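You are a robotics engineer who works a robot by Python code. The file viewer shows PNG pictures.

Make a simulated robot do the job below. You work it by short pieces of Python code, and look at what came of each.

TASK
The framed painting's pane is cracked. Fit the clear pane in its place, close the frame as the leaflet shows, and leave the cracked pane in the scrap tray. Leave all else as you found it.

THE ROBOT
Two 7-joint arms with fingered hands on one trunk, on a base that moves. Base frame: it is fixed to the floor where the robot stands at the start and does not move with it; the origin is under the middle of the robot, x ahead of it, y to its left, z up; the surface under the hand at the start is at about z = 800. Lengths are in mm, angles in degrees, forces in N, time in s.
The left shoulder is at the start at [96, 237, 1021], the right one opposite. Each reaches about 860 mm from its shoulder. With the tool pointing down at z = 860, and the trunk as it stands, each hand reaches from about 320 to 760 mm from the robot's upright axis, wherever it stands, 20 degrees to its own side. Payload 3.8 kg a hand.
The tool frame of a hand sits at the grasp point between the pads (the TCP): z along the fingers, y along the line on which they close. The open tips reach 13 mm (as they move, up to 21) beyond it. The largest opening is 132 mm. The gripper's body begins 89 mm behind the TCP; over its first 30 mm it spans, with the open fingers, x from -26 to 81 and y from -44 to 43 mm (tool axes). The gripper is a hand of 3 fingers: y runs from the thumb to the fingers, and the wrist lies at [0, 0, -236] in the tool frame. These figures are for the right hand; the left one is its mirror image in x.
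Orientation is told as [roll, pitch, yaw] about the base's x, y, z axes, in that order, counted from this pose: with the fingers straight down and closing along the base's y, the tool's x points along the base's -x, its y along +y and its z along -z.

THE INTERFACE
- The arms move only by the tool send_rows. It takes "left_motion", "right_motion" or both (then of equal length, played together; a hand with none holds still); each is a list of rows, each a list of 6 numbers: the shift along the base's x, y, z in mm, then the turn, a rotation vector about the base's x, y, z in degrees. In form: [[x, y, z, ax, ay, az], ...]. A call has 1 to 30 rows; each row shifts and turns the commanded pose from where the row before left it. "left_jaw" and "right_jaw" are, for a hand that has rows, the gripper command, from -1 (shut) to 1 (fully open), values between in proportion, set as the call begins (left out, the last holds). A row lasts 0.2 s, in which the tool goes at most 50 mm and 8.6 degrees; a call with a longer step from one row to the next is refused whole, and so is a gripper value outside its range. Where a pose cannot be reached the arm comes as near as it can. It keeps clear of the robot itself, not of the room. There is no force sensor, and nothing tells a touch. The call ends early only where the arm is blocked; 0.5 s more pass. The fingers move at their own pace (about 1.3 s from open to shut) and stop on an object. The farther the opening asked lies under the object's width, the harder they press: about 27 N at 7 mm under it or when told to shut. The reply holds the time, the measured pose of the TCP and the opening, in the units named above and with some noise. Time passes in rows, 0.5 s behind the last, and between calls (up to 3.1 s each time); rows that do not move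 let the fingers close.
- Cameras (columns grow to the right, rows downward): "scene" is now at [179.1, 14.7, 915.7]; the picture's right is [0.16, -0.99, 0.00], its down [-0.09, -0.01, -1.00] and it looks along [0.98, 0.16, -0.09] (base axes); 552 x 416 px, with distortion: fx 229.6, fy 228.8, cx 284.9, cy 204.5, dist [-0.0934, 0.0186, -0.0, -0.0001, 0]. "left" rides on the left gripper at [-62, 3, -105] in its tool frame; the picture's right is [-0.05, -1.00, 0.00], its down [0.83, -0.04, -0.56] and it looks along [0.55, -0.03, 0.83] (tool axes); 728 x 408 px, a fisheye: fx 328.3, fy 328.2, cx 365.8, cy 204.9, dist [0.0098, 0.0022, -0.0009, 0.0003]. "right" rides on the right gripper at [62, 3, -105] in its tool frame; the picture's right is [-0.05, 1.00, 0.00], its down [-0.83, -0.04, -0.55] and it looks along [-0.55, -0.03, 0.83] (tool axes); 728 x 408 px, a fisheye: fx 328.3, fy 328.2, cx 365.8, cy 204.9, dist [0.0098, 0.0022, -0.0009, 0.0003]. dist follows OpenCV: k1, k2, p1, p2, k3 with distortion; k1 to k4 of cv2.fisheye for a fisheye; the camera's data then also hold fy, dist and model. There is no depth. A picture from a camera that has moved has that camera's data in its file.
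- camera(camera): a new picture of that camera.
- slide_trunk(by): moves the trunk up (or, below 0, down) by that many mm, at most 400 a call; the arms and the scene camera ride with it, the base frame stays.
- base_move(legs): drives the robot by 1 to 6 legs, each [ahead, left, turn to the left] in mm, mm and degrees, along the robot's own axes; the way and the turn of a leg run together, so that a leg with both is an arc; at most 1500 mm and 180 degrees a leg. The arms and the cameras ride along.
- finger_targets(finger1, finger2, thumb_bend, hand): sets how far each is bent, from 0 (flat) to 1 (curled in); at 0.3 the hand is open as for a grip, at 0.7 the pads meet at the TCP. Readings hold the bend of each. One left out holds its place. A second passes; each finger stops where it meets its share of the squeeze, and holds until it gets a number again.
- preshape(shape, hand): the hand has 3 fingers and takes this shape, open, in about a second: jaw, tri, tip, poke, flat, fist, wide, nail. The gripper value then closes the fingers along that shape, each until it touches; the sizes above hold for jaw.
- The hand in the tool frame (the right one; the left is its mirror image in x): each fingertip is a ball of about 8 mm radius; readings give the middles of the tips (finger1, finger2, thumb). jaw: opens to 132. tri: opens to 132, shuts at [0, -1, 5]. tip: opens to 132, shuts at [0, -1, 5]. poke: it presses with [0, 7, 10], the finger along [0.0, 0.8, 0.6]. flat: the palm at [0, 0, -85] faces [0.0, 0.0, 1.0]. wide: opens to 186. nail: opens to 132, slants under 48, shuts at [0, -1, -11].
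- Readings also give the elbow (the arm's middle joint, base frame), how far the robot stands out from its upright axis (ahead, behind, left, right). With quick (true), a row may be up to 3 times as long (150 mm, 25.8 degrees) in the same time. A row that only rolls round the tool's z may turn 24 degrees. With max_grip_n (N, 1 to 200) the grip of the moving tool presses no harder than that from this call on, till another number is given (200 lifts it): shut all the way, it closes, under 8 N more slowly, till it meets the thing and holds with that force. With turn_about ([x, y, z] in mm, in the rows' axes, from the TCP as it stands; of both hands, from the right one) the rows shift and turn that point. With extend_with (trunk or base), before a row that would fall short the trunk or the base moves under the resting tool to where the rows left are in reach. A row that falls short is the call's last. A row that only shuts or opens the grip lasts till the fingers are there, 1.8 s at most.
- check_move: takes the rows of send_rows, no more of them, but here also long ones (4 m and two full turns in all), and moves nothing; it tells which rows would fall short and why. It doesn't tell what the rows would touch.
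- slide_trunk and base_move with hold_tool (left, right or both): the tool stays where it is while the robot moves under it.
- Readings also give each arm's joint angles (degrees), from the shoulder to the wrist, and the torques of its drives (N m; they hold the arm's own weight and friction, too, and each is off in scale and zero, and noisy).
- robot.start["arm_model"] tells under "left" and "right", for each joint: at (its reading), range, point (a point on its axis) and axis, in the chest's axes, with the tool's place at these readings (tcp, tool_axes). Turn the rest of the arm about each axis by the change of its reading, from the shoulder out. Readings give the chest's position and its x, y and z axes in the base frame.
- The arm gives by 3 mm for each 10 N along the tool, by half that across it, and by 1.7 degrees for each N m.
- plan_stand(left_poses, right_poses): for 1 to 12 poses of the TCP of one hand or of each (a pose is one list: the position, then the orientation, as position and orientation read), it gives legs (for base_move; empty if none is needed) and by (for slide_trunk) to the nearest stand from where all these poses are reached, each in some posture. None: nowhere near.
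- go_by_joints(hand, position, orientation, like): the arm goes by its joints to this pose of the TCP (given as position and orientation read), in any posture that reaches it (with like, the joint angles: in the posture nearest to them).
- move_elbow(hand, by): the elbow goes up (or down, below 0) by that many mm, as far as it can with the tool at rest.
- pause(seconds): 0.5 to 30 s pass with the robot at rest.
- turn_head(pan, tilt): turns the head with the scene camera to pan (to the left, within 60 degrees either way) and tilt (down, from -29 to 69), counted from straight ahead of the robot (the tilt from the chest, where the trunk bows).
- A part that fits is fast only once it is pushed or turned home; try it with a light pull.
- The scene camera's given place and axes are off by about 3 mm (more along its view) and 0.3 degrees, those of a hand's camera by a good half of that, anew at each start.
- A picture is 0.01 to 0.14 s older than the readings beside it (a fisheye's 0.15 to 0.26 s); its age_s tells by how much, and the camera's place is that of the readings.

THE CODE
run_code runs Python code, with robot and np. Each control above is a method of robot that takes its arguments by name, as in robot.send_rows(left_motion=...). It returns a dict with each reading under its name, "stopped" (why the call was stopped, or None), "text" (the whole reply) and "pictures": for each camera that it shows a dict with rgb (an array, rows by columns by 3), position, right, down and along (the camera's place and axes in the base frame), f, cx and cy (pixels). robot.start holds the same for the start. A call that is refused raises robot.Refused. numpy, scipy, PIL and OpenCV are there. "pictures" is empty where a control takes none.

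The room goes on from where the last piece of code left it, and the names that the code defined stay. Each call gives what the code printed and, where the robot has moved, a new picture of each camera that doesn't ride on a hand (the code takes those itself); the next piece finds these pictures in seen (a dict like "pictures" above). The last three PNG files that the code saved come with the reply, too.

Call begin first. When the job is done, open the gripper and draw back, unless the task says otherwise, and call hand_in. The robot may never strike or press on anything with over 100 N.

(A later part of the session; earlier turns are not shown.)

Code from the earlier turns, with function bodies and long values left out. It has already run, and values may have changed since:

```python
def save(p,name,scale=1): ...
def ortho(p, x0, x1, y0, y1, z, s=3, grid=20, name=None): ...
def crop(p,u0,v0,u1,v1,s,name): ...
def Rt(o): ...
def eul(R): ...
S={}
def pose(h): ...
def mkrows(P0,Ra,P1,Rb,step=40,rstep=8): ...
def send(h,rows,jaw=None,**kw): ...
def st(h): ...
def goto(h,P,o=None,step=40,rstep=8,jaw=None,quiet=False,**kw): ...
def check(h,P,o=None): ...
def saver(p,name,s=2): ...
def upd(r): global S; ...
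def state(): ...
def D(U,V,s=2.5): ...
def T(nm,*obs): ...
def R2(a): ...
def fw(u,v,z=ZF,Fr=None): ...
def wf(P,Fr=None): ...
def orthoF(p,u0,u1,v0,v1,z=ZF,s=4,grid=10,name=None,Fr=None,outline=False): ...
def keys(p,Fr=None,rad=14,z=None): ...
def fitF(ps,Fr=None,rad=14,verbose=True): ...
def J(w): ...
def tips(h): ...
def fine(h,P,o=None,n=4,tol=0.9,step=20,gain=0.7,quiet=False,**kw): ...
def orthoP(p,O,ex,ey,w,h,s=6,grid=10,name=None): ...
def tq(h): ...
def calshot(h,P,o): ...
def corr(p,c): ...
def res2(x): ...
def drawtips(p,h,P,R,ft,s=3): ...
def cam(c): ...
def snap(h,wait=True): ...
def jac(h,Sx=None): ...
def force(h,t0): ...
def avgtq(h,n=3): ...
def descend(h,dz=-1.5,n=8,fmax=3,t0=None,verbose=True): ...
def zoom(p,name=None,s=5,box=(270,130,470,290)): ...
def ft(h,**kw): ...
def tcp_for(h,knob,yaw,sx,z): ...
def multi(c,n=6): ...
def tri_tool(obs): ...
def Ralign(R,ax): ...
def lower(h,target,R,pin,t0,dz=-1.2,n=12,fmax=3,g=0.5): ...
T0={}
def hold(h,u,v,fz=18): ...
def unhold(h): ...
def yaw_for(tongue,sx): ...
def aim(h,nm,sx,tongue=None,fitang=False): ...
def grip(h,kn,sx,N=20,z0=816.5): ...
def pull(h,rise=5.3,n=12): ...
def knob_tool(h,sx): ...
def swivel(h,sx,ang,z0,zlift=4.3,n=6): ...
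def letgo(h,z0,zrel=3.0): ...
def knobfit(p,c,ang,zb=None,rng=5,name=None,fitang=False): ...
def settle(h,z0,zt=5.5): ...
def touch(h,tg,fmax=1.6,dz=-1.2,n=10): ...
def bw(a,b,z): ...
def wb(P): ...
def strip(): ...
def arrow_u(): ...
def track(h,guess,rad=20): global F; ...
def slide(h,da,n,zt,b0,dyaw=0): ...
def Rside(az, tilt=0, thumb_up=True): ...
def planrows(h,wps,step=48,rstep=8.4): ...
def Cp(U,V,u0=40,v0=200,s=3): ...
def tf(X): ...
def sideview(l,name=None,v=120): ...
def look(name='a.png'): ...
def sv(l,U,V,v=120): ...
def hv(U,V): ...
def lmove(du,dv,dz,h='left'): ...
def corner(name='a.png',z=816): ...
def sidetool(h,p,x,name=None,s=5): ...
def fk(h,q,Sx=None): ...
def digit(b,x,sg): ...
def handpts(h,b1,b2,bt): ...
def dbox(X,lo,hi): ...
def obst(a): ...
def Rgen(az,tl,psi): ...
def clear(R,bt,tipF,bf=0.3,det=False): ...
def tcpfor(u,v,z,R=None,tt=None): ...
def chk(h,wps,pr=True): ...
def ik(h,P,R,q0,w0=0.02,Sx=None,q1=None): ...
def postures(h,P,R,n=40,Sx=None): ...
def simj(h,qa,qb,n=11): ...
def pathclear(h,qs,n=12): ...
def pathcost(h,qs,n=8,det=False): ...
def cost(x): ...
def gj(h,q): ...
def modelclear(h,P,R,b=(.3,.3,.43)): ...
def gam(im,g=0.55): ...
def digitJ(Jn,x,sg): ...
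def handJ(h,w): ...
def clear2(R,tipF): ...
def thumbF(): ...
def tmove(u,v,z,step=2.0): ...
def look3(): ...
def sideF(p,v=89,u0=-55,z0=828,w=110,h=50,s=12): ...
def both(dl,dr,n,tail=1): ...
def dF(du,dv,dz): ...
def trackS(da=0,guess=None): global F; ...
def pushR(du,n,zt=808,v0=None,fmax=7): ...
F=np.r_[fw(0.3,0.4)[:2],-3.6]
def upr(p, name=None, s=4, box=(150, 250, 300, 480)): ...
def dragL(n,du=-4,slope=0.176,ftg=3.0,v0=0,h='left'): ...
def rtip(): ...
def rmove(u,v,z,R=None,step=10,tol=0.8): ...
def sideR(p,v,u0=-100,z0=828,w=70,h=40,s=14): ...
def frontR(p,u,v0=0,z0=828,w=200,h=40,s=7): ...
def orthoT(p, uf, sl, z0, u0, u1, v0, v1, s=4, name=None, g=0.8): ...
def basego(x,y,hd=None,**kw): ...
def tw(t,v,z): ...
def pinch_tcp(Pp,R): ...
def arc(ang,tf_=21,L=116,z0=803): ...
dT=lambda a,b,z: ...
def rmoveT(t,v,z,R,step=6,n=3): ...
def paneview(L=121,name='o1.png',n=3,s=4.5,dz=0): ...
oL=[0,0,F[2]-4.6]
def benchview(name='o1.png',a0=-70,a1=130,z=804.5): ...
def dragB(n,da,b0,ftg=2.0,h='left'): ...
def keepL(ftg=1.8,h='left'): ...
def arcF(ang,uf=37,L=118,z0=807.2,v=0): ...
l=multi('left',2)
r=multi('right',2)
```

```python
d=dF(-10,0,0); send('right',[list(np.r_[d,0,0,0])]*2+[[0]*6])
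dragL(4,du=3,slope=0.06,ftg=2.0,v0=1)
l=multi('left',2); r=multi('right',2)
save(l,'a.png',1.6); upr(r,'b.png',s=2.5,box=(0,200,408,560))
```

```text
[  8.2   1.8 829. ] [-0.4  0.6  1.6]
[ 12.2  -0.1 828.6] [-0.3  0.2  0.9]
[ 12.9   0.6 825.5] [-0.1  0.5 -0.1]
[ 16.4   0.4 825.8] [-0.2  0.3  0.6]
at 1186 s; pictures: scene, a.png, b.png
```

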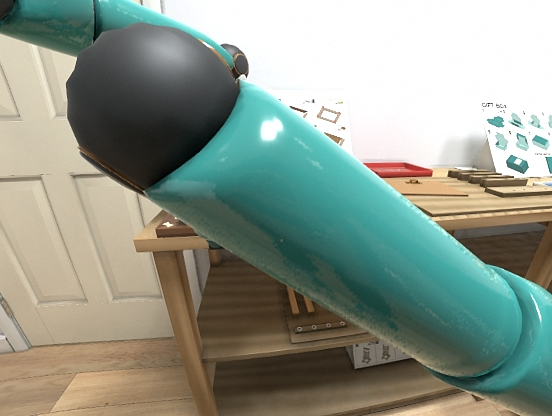

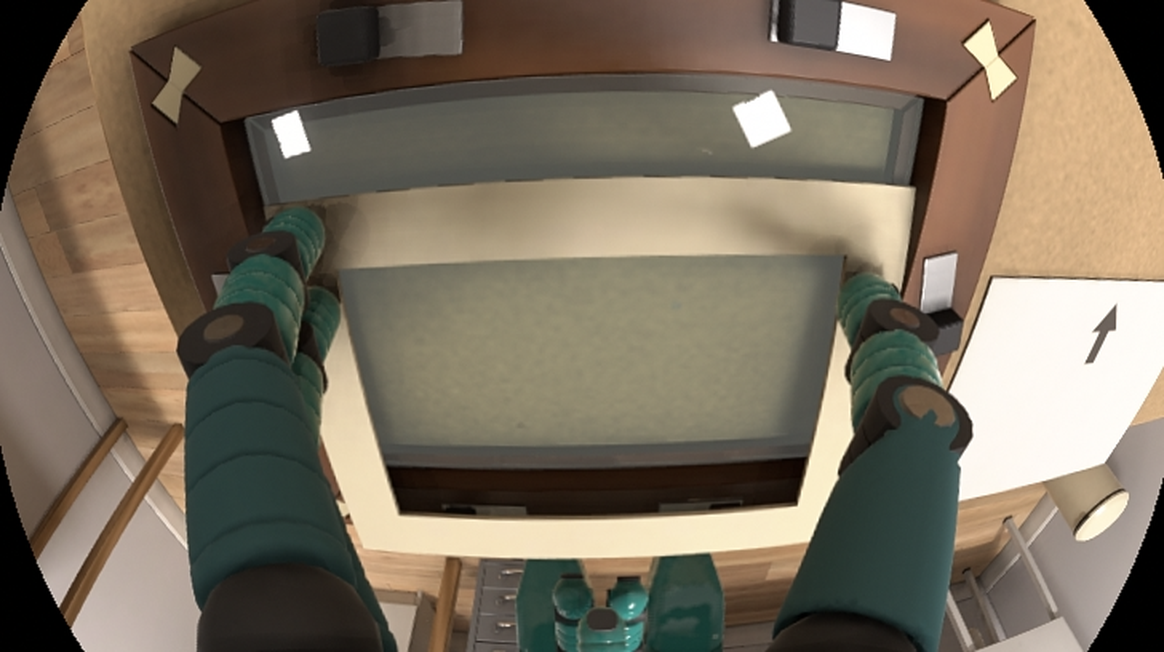

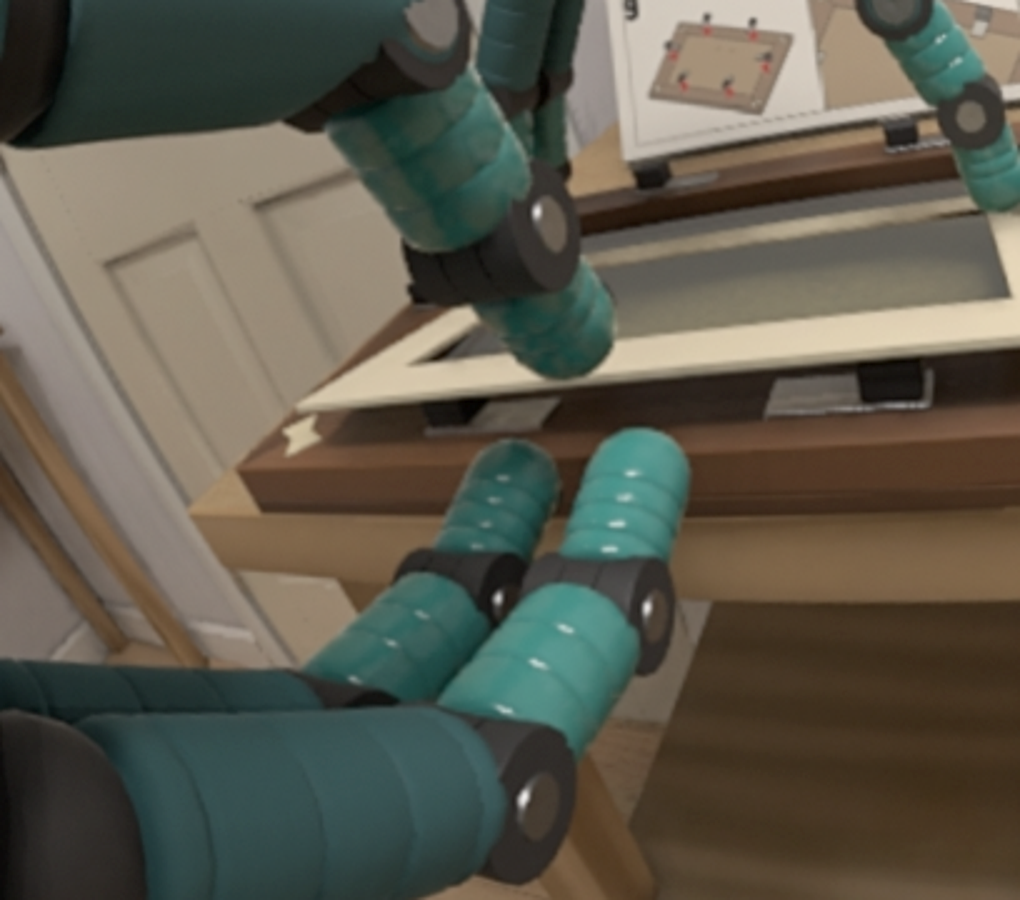

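```python
send('left',[[0,0,4,0,0,0]]*2+[[0]*6])
fine('left',fw(3,0,834),oL)
state(); l=multi('left',2); orthoF(l,0,90,-110,110,z=809,s=5,name='o1.png')
touch('left',fw(3,0,834),fmax=2.8,dz=-1.0,n=12)
print(np.round([tf(t) for t in tips('left')],1))
dragL(3,du=3,slope=0.06,ftg=3.5,v0=0)
l=multi('left',2); r=multi('right',2)
orthoF(l,0,90,-110,110,z=809,s=5,name='a.png'); upr(r,'b.png',s=2.5,box=(0,200,408,560))
```

```text
left 1187.6 [475.4, 532.8, 834.0] [-0.1, -0.1, -8.4] w 131.1 q [110.0, 26.8, -78.6, 51.4, -88.6, 84.8, -47.2] elb [265.9, 747.3, 1091.9]
touch [474.9, 532.5, 827.1] [ 1.28 -0.04  4.22] err [-1.   -0.16]
[[ 20.1  73.2 821.2]
 [ -4.1  75.7 821.2]
 [ -3.8 -75.6 823.7]]
[  4.6  -1.  827.6] [-1.3  0.8  3.9]
[  7.4   0.6 826.7] [-1.8  0.4  4.8]
[ 10.4  -1.7 828. ] [-1.4  0.5  3.5]
at 1196 s; pictures: scene, o1.png, a.png, b.png
```

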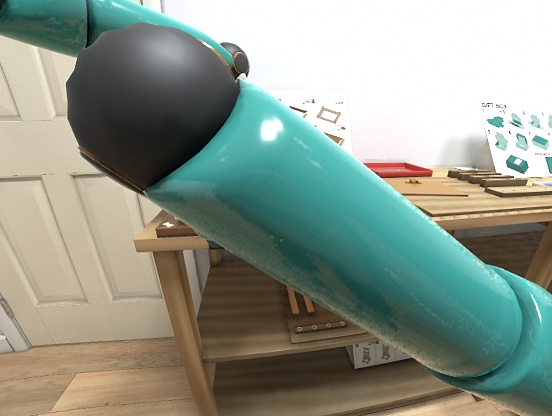

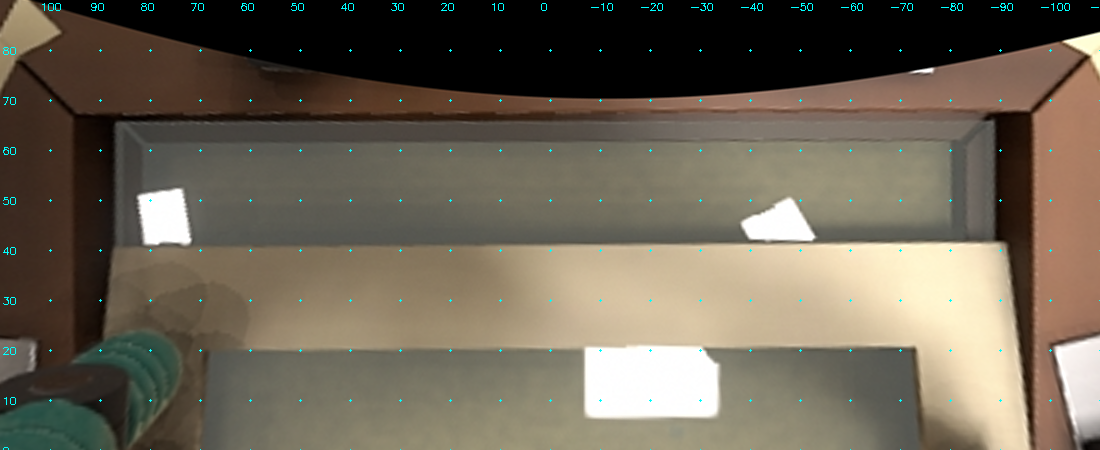

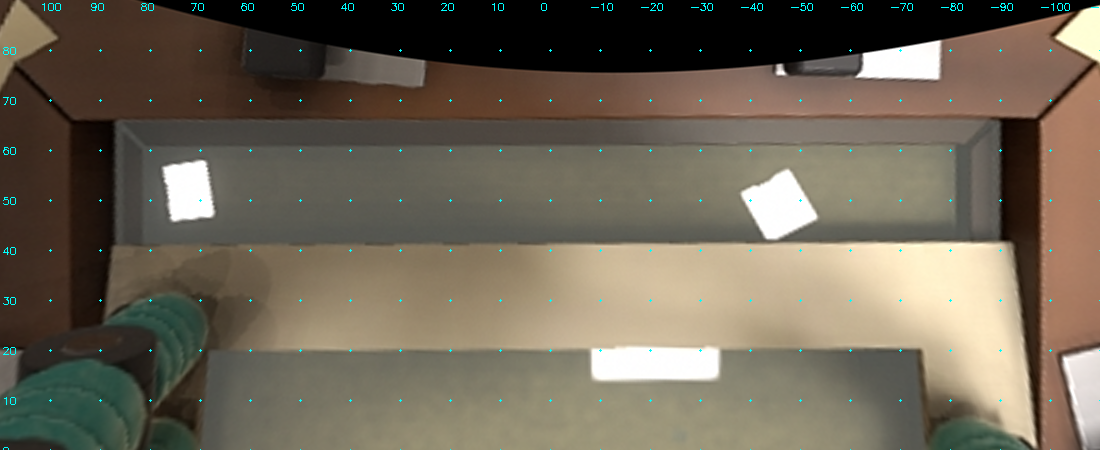

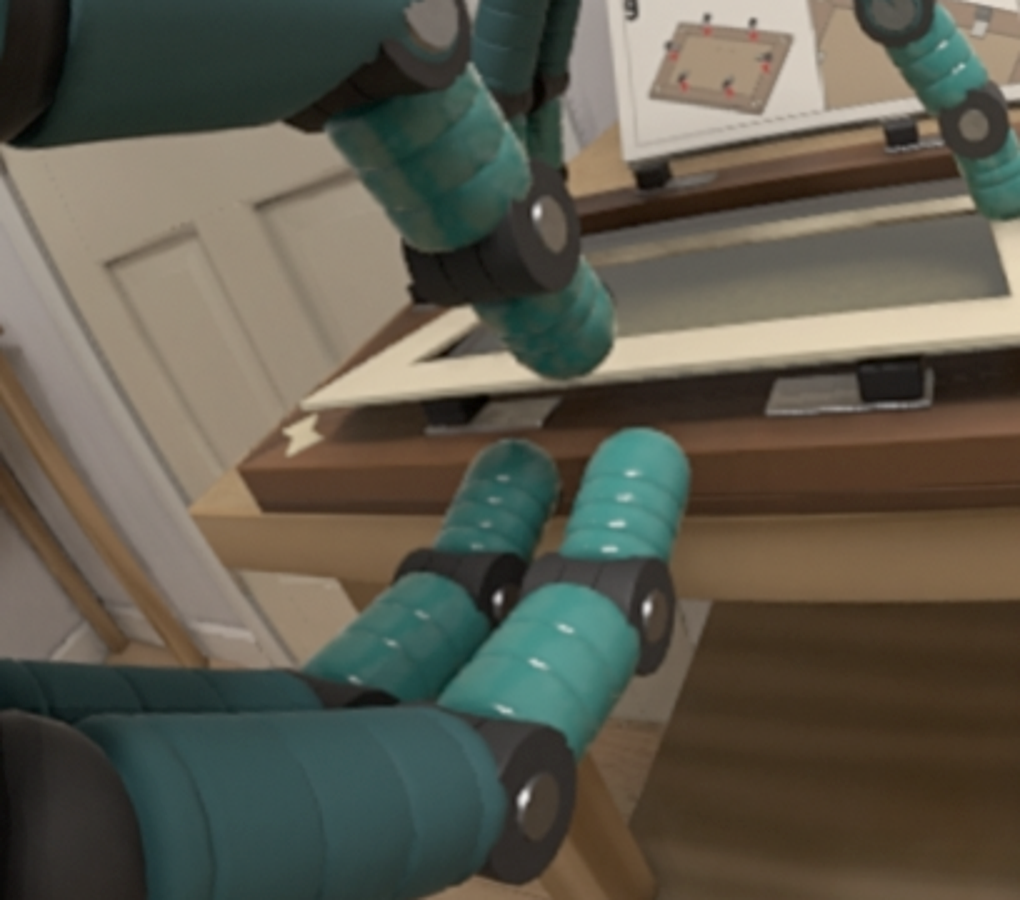

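```python
send('left',[[0,0,5,0,0,0]]*3+[[0]*6])
rmove(-101,0,829.5)
T0['right']=avgtq('right',2)
for i in range(6):
    d=dF(2.5,0.3*(0-rtip()[1]),0.3*(829.5-rtip()[2]))
    send('right',[list(np.r_[d/2,0,0,0])]*2+[[0]*6]); f=force('right',T0['right'])
    print(rtip().round(1),f.round(1))
    if np.linalg.norm(f)>4: break
state(); l=multi('left',2); r=multi('right',2)
orthoF(l,0,90,-110,110,z=809,s=5,name='a.png'); upr(r,'b.png',s=2.5,box=(0,200,408,560))
```

```text
rtip [-99.4  -0.9 828.4] [-56.0, -0.2, 85.2]
[-96.9   0.8 828.2] [-1.5 -0.3  0.6]
[-94.9  -1.2 828.2] [-0.8  0.1  0.3]
[-91.4   1.2 829.8] [-0.3  0.1 -0.3]
[-88.6  -0.7 831. ] [-1.7 -0.3  0.4]
[-87.   -2.2 830.2] [-1.9 -0.3  0.6]
[-85.8   0.1 829. ] [-2.2 -0.3  0.7]
at 1205 s; pictures: scene, a.png, b.png
```

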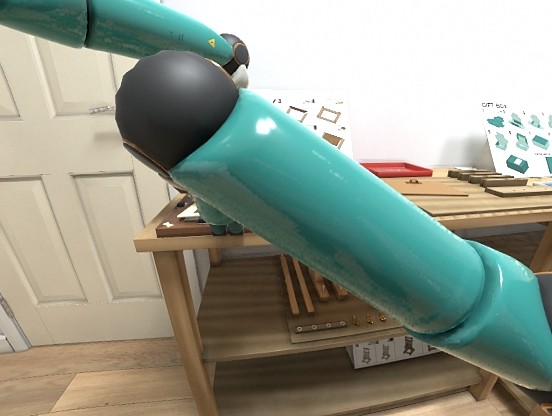

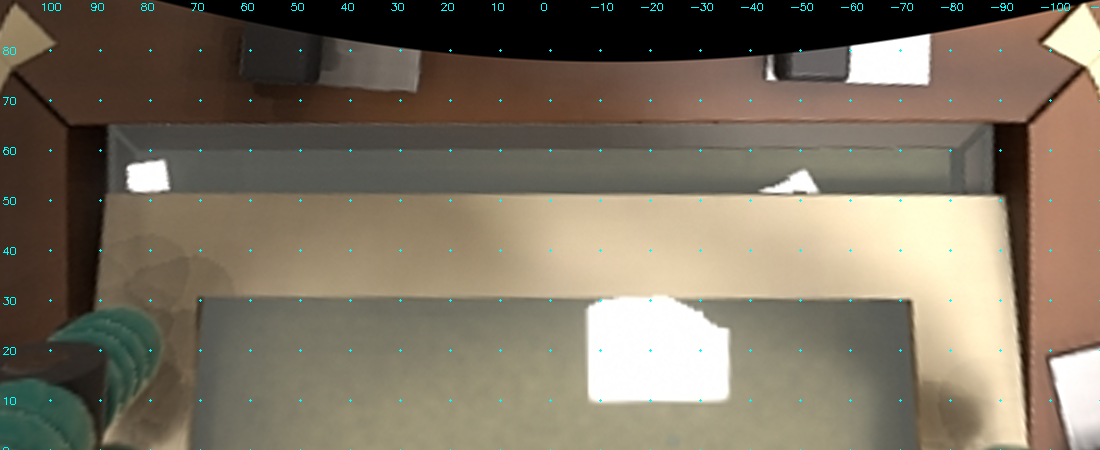

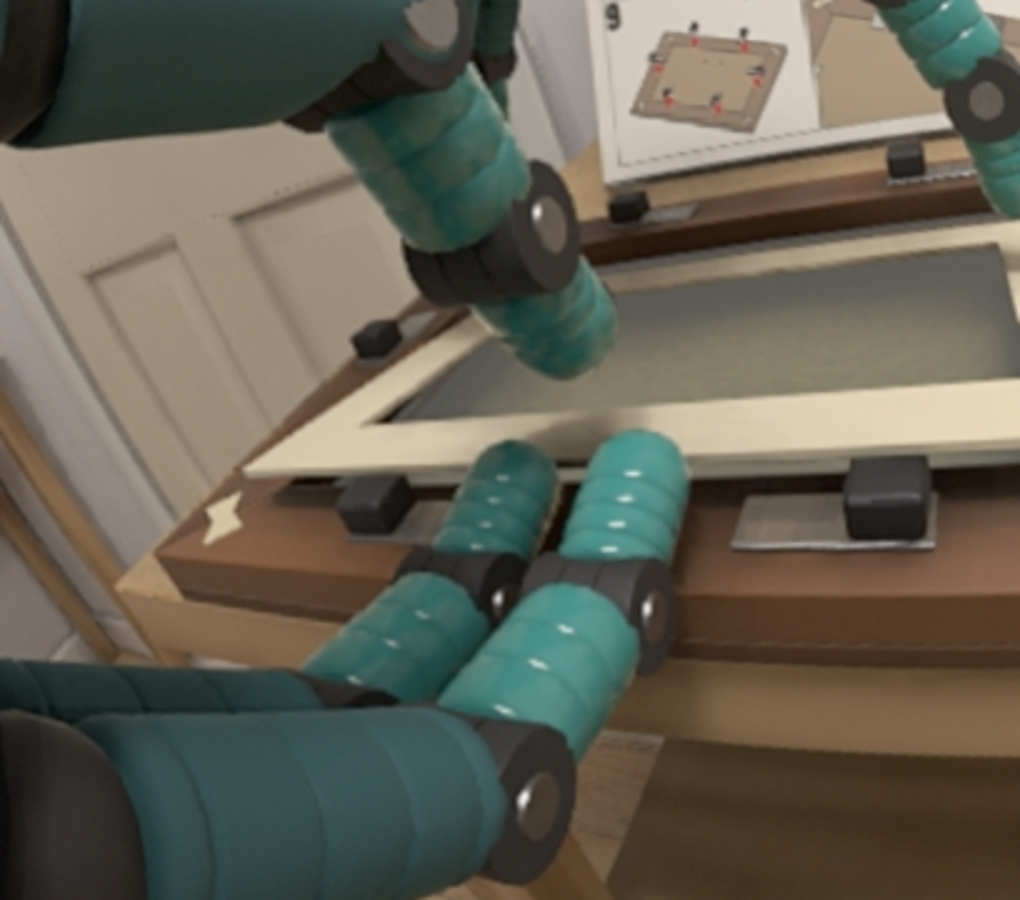

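```python
for i in range(2):
    d=dF(2.2,0.3*(0-rtip()[1]),0.3*(829.5-rtip()[2]))
    send('right',[list(np.r_[d/2,0,0,0])]*2+[[0]*6]); f=force('right',T0['right'])
    print(rtip().round(1),f.round(1))
    if np.linalg.norm(f)>4: break
state(); l=multi('left',2); r=multi('right',2)
orthoF(l,0,90,-110,110,z=809,s=5,name='a.png'); upr(r,'b.png',s=2.5,box=(0,200,408,560))
```

```text
[-83.2  -0.2 828.5] [-0.3 -0.3 -0.6]
[-80.4  -0.5 830.1] [-1.3 -0.   0. ]
at 1207 s; pictures: scene, a.png, b.png
```

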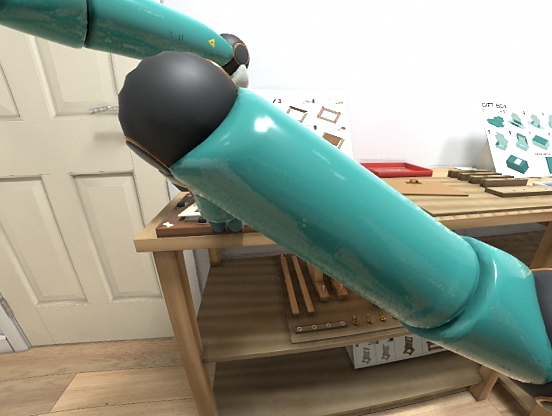

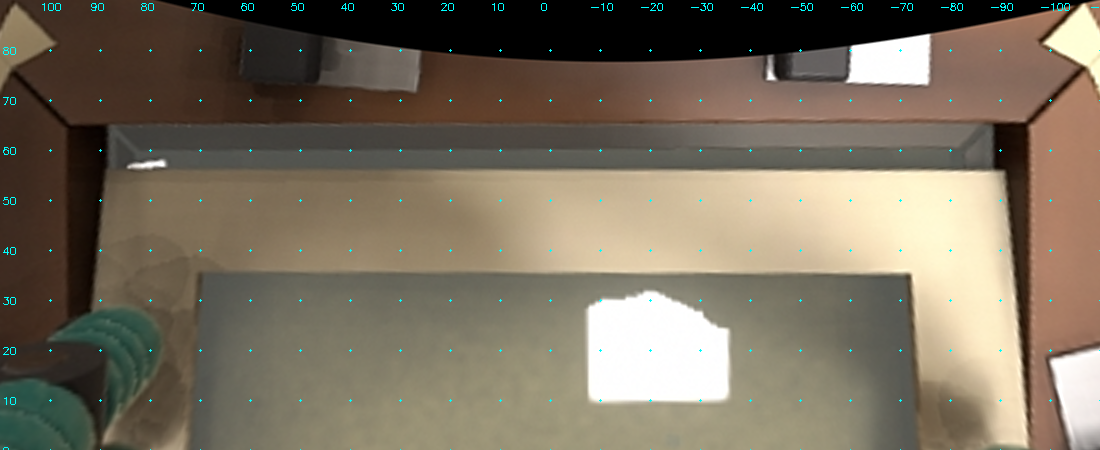

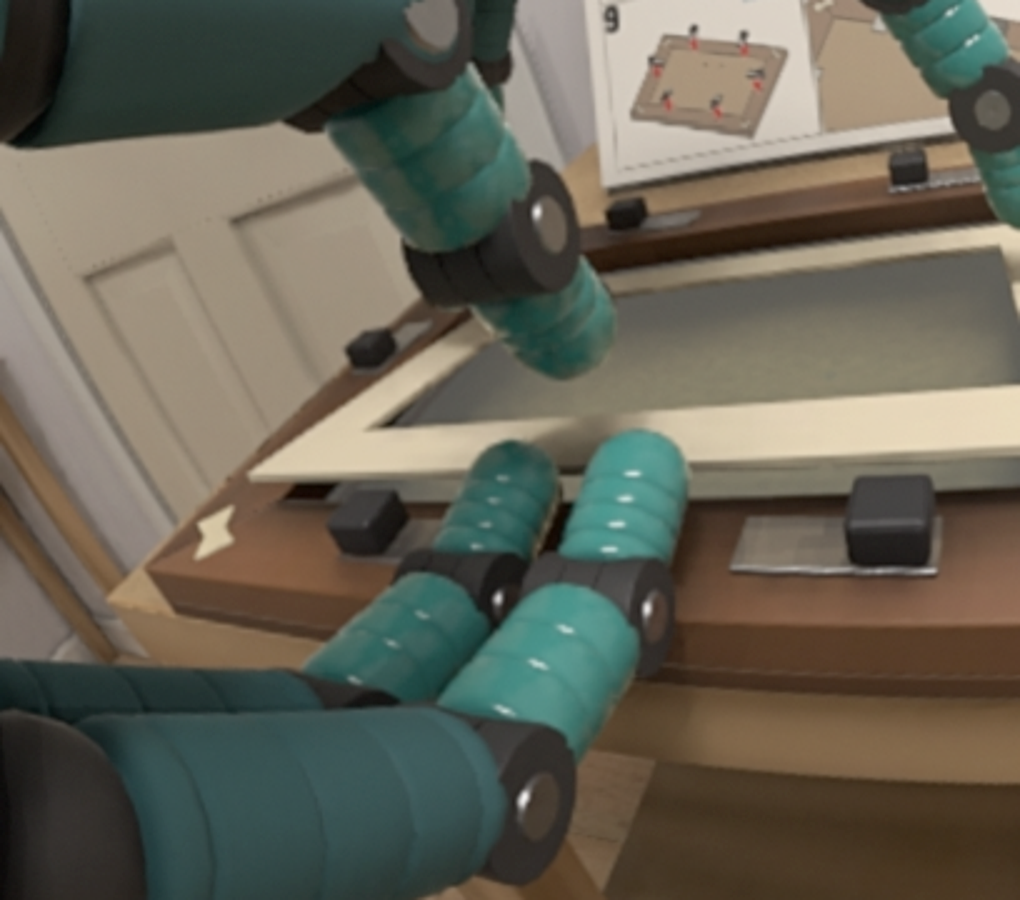

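```python
for i in range(4):
    d=dF(2.0,0.3*(0-rtip()[1]),0.4*(828-rtip()[2]))
    send('right',[list(np.r_[d/2,0,0,0])]*2+[[0]*6]); f=force('right',T0['right'])
    print(rtip().round(1),f.round(1))
    if np.linalg.norm(f)>3.5 or rtip()[0]>-73: break
state(); l=multi('left',2); r=multi('right',2)
orthoF(l,0,90,-110,110,z=809,s=5,name='a.png'); upr(r,'b.png',s=2.5,box=(0,200,408,560))
```

```text
[-78.3  -0.1 828.6] [-1.4 -0.  -0. ]
[-77.5   0.5 828.6] [-2.5 -0.1  0.5]
[-75.8  -0.6 829.7] [-2.1  0.7  1.5]
[-73.6  -0.5 829.4] [-5.2 -0.   4.8]
at 1211 s; pictures: scene, a.png, b.png
```

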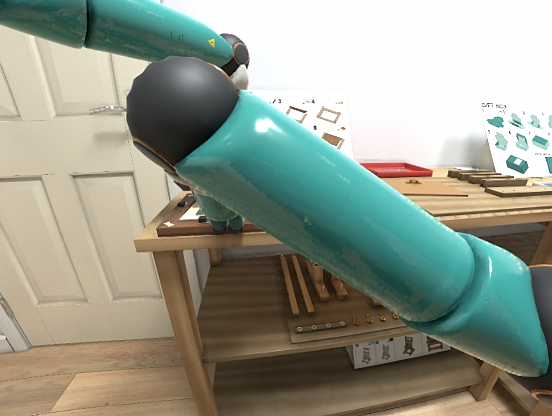

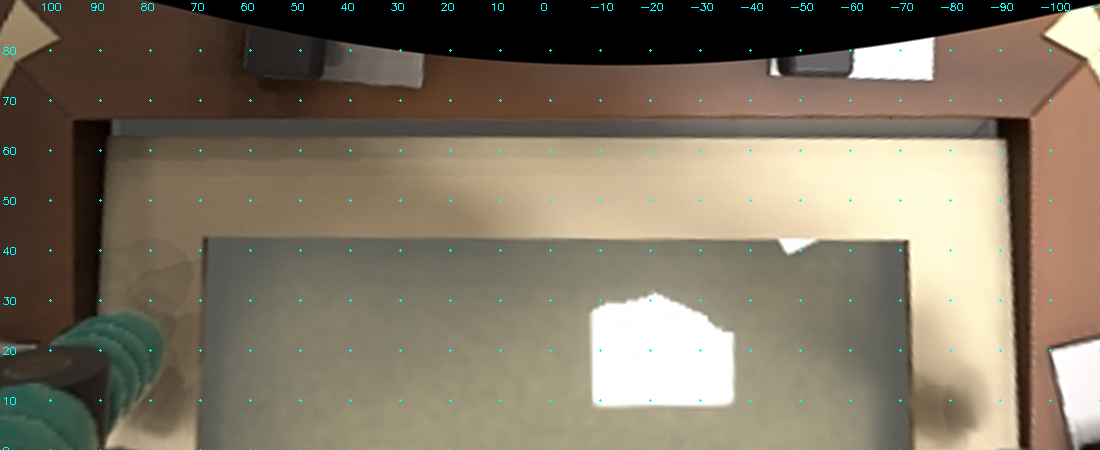

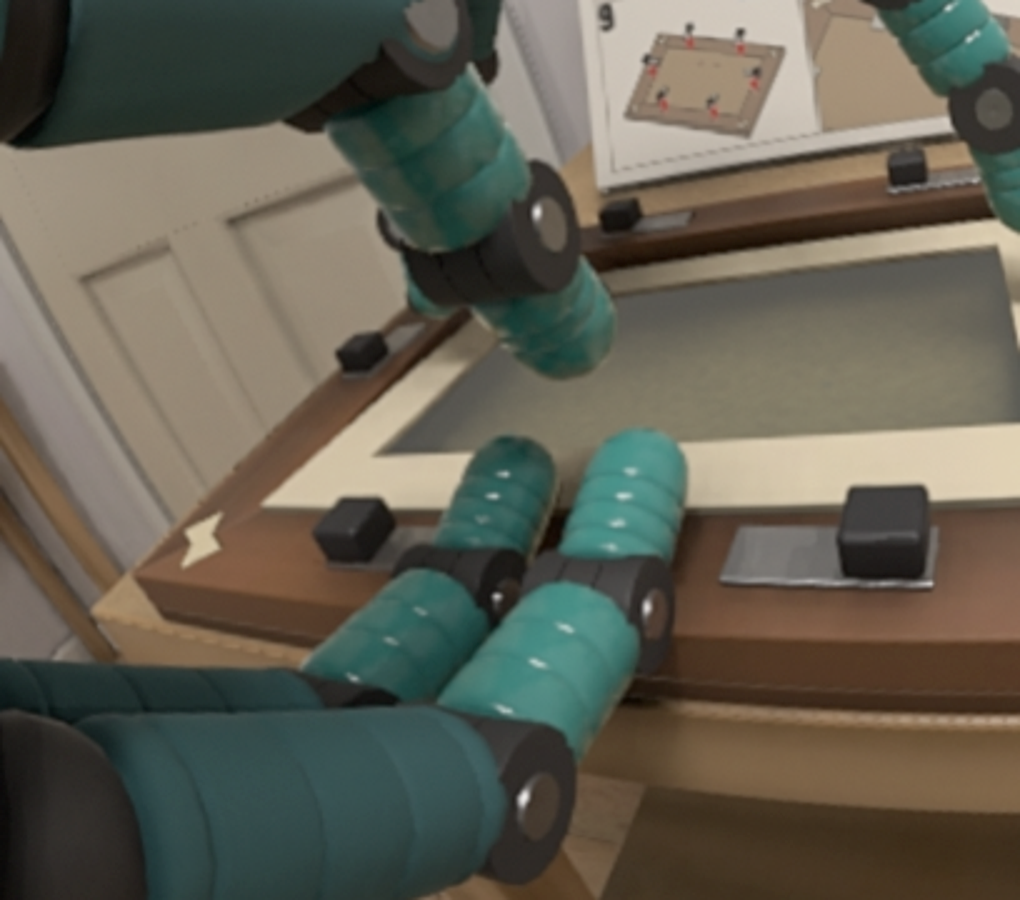

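```python
send('right',[list(np.r_[dF(-6,0,2),0,0,0])]*2+[list(np.r_[dF(-12,0,1),0,0,0])]*3+[[0]*6])
goto('left',fw(10,0,850),[0,0,F[2]],step=10,quiet=True)
send('left',[[0]*6]*2,jaw=J(20)); state()
print(np.round([tf(t) for t in tips('left')],1))
fine('left',fw(14,0,830),[0,0,F[2]])
print(np.round([tf(t) for t in tips('left')],1))
state(); l=multi('left',2); r=multi('right',2)
save(l,'a.png',1.6); upr(r,'b.png',s=2.5,box=(0,200,408,560))
```

```text
[[ 23.5  16.9 845.6]
 [ -0.7  17.3 845.6]
 [ 11.1 -20.3 845.2]]
left 1217.7 [486.3, 532.3, 830.0] [0.0, 0.1, -3.9] w 19.4 q [110.2, 24.0, -78.6, 44.7, -88.3, 85.0, -46.5] elb [264.1, 731.0, 1092.7]
[[ 25.8  18.3 825.4]
 [  1.6  18.6 825.4]
 [ 13.7 -18.9 825. ]]
at 1218 s; pictures: scene, a.png, b.png
```

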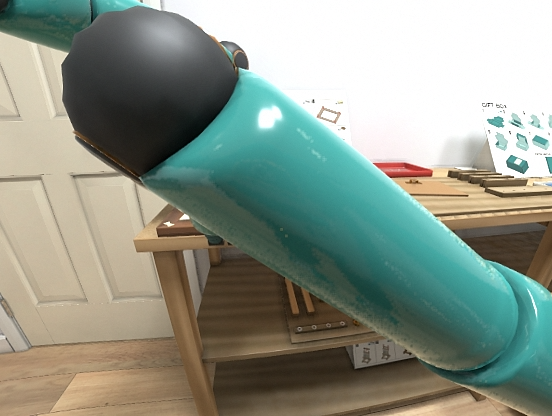

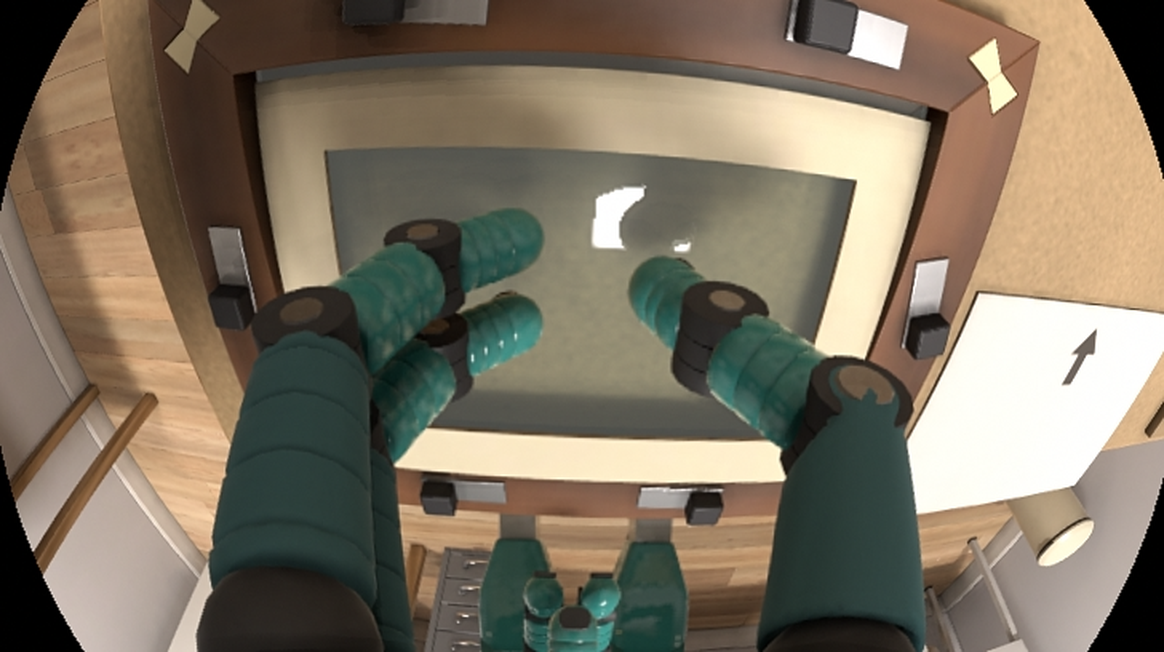

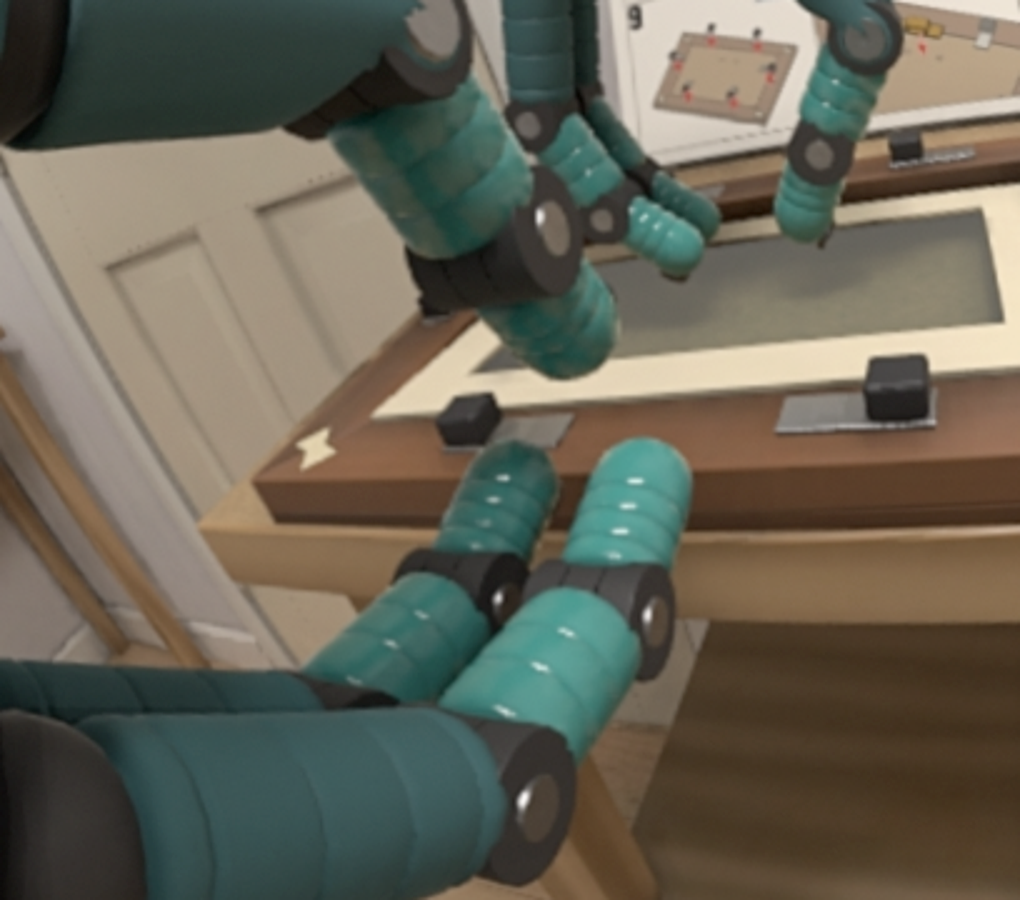

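```python
oo=[0,0,F[2]]
fine('left',fw(16,-16,824),oo)
touch('left',fw(16,-16,824),fmax=1.2,dz=-0.9,n=8)
zt=pose('left')[0][2]; print(np.round([tf(t) for t in tips('left')],1))
send('left',[[0,0,1.2,0,0,0],[0]*6]); print(force('left',T0['left']),pose('left')[0])
for i in range(7):
    P=tf(pose('left')[0]); d=dF(2.0,0.3*(-16-P[1]),0.3*(zt+0.8-P[2]))
    send('left',[list(np.r_[d/2,0,0,0])]*2+[[0]*6]); f=force('left',T0['left'])
    t=tf(tips('left')[0]); print(t.round(1),f.round(1))
    if np.linalg.norm(f)>3.5 or t[0]>39.5: break
state(); l=multi('left',2); r=multi('right',2)
save(l,'a.png',1.6); upr(r,'b.png',s=2.5,box=(0,200,408,560))
```

```text
left 1220.1 [487.4, 516.1, 823.7] [-0.1, -0.2, -4.0] w 19.4 q [110.5, 20.2, -78.7, 39.7, -88.6, 84.3, -47.9] elb [259.0, 710.8, 1087.9]
touch [488.2, 515.8, 821.2] [0.13 0.44 1.25] err [ 0.41 -0.02]
[[ 28.8   2.  816.6]
 [  4.7   2.3 816.5]
 [ 16.7 -35.2 816.2]]
[ 0.09 -0.05 -0.79] [488.5 515.4 821.6]
[ 28.6   2.6 817. ] [ 0.1  0.1 -0.6]
[ 30.6   2.  818. ] [-0.1  0.1 -0.3]
[ 34.    0.7 819. ] [-0.  -0.1 -0.8]
[ 35.3   0.6 817.3] [-0.1 -0.   0.7]
[ 37.9   2.1 816.6] [-0.2  0.1  0. ]
[ 39.8   1.3 817.2] [-0.3 -0.1 -0.3]
at 1228 s; pictures: scene, a.png, b.png
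```

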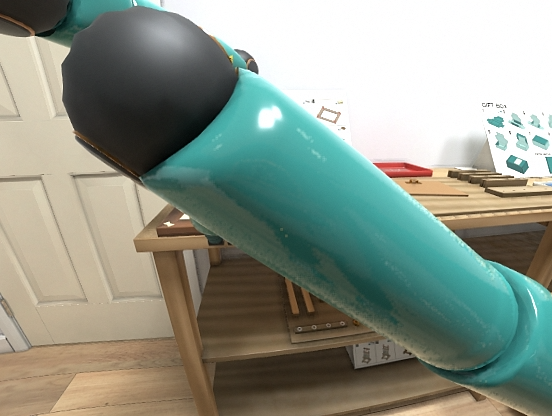

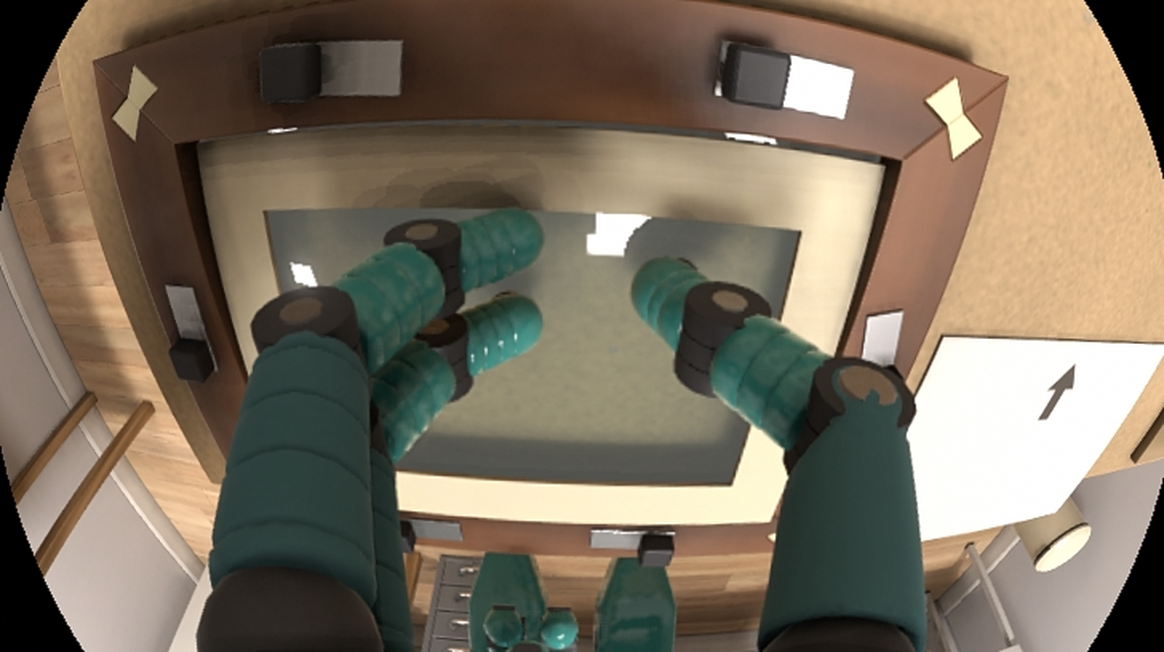

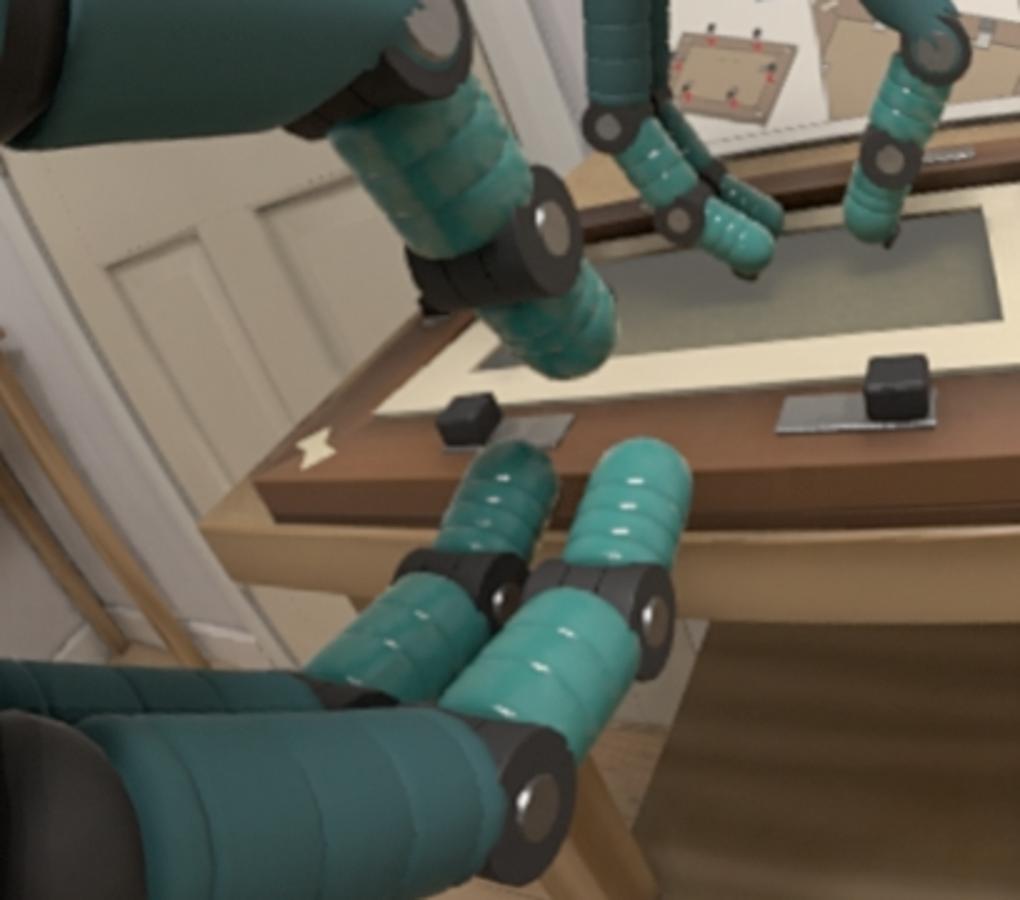

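```python
for i in range(3):
    P=tf(pose('left')[0]); d=dF(1.2,0.3*(-18-P[1]),0.4*(zt-0.2-P[2]))
    send('left',[list(np.r_[d/2,0,0,0])]*2+[[0]*6]); f=force('left',T0['left'])
    t=tf(tips('left')[0]); print(t.round(1),f.round(1))
    if np.linalg.norm(f)>3 or t[0]>43: break
state(); l=multi('left',2); r=multi('right',2)
save(l,'a.png',1.6); upr(r,'b.png',s=2.5,box=(0,200,408,560))
```

```text
[ 40.    1.5 817.2] [-0.4 -0.5 -0.2]
[ 42.1   1.9 817.3] [-0.3 -0.2 -0.5]
[ 43.2   0.4 816.2] [-0.2 -0.1  2. ]
at 1231 s; pictures: scene, a.png, b.png
```

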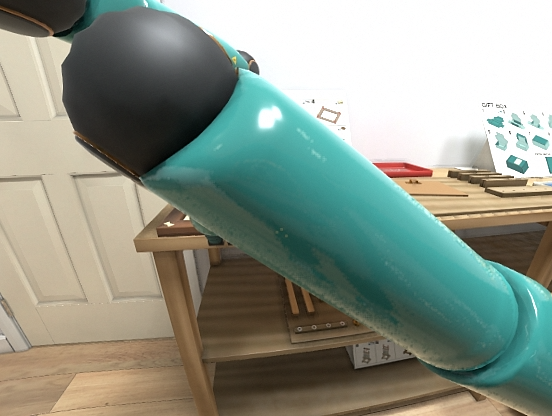

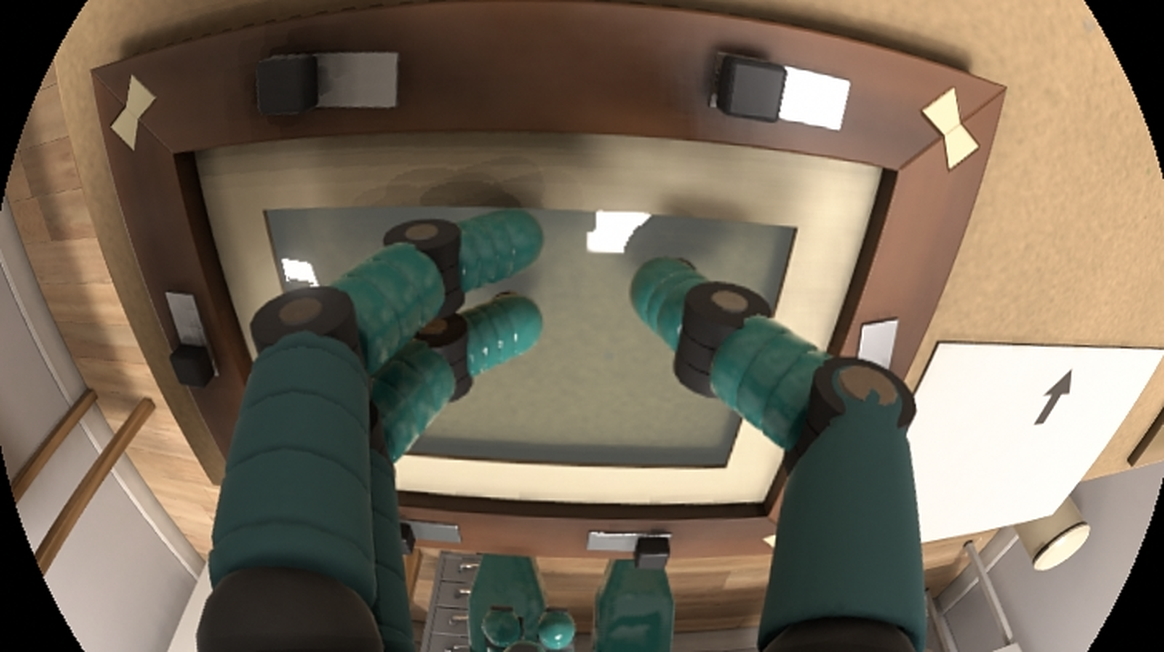

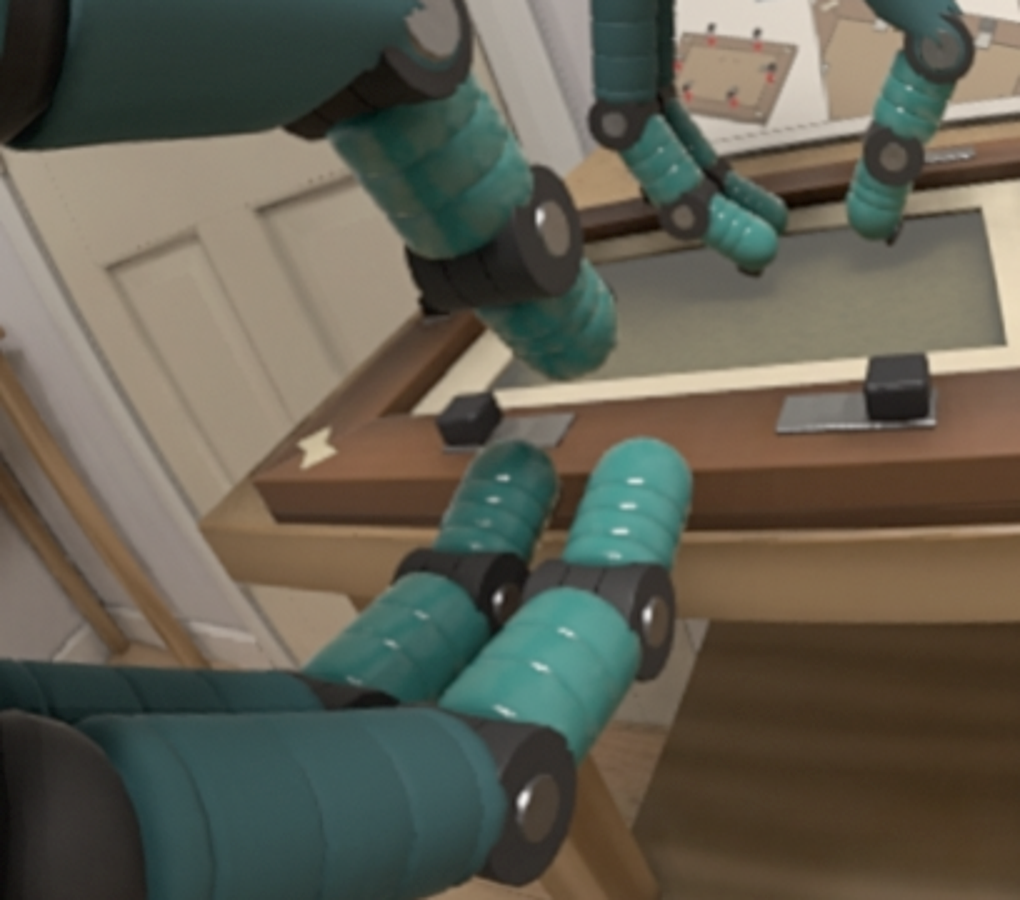

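```python
send('left',[list(np.r_[dF(-2,0,1),0,0,0])]+[[0,0,8,0,0,0]]*2+[[0,0,20,0,0,0]])
goto('left',fw(10,0,960),[0,0,F[2]],step=30,jaw=1)
state(); l=multi('left',3)
orthoF(l,-110,110,-130,130,z=809,s=4,name='a.png')
save(l,'b.png',1.6)
```

```text
left 1233.2 [485.1, 533.7, 960.9] [-0.1, 0.1, -3.8] w 131.1 q [121.1, 26.7, -75.2, 43.3, -84.3, 96.3, -47.3] elb [260.7, 728.2, 1162.3]
at 1234 s; pictures: scene, a.png, b.png
```

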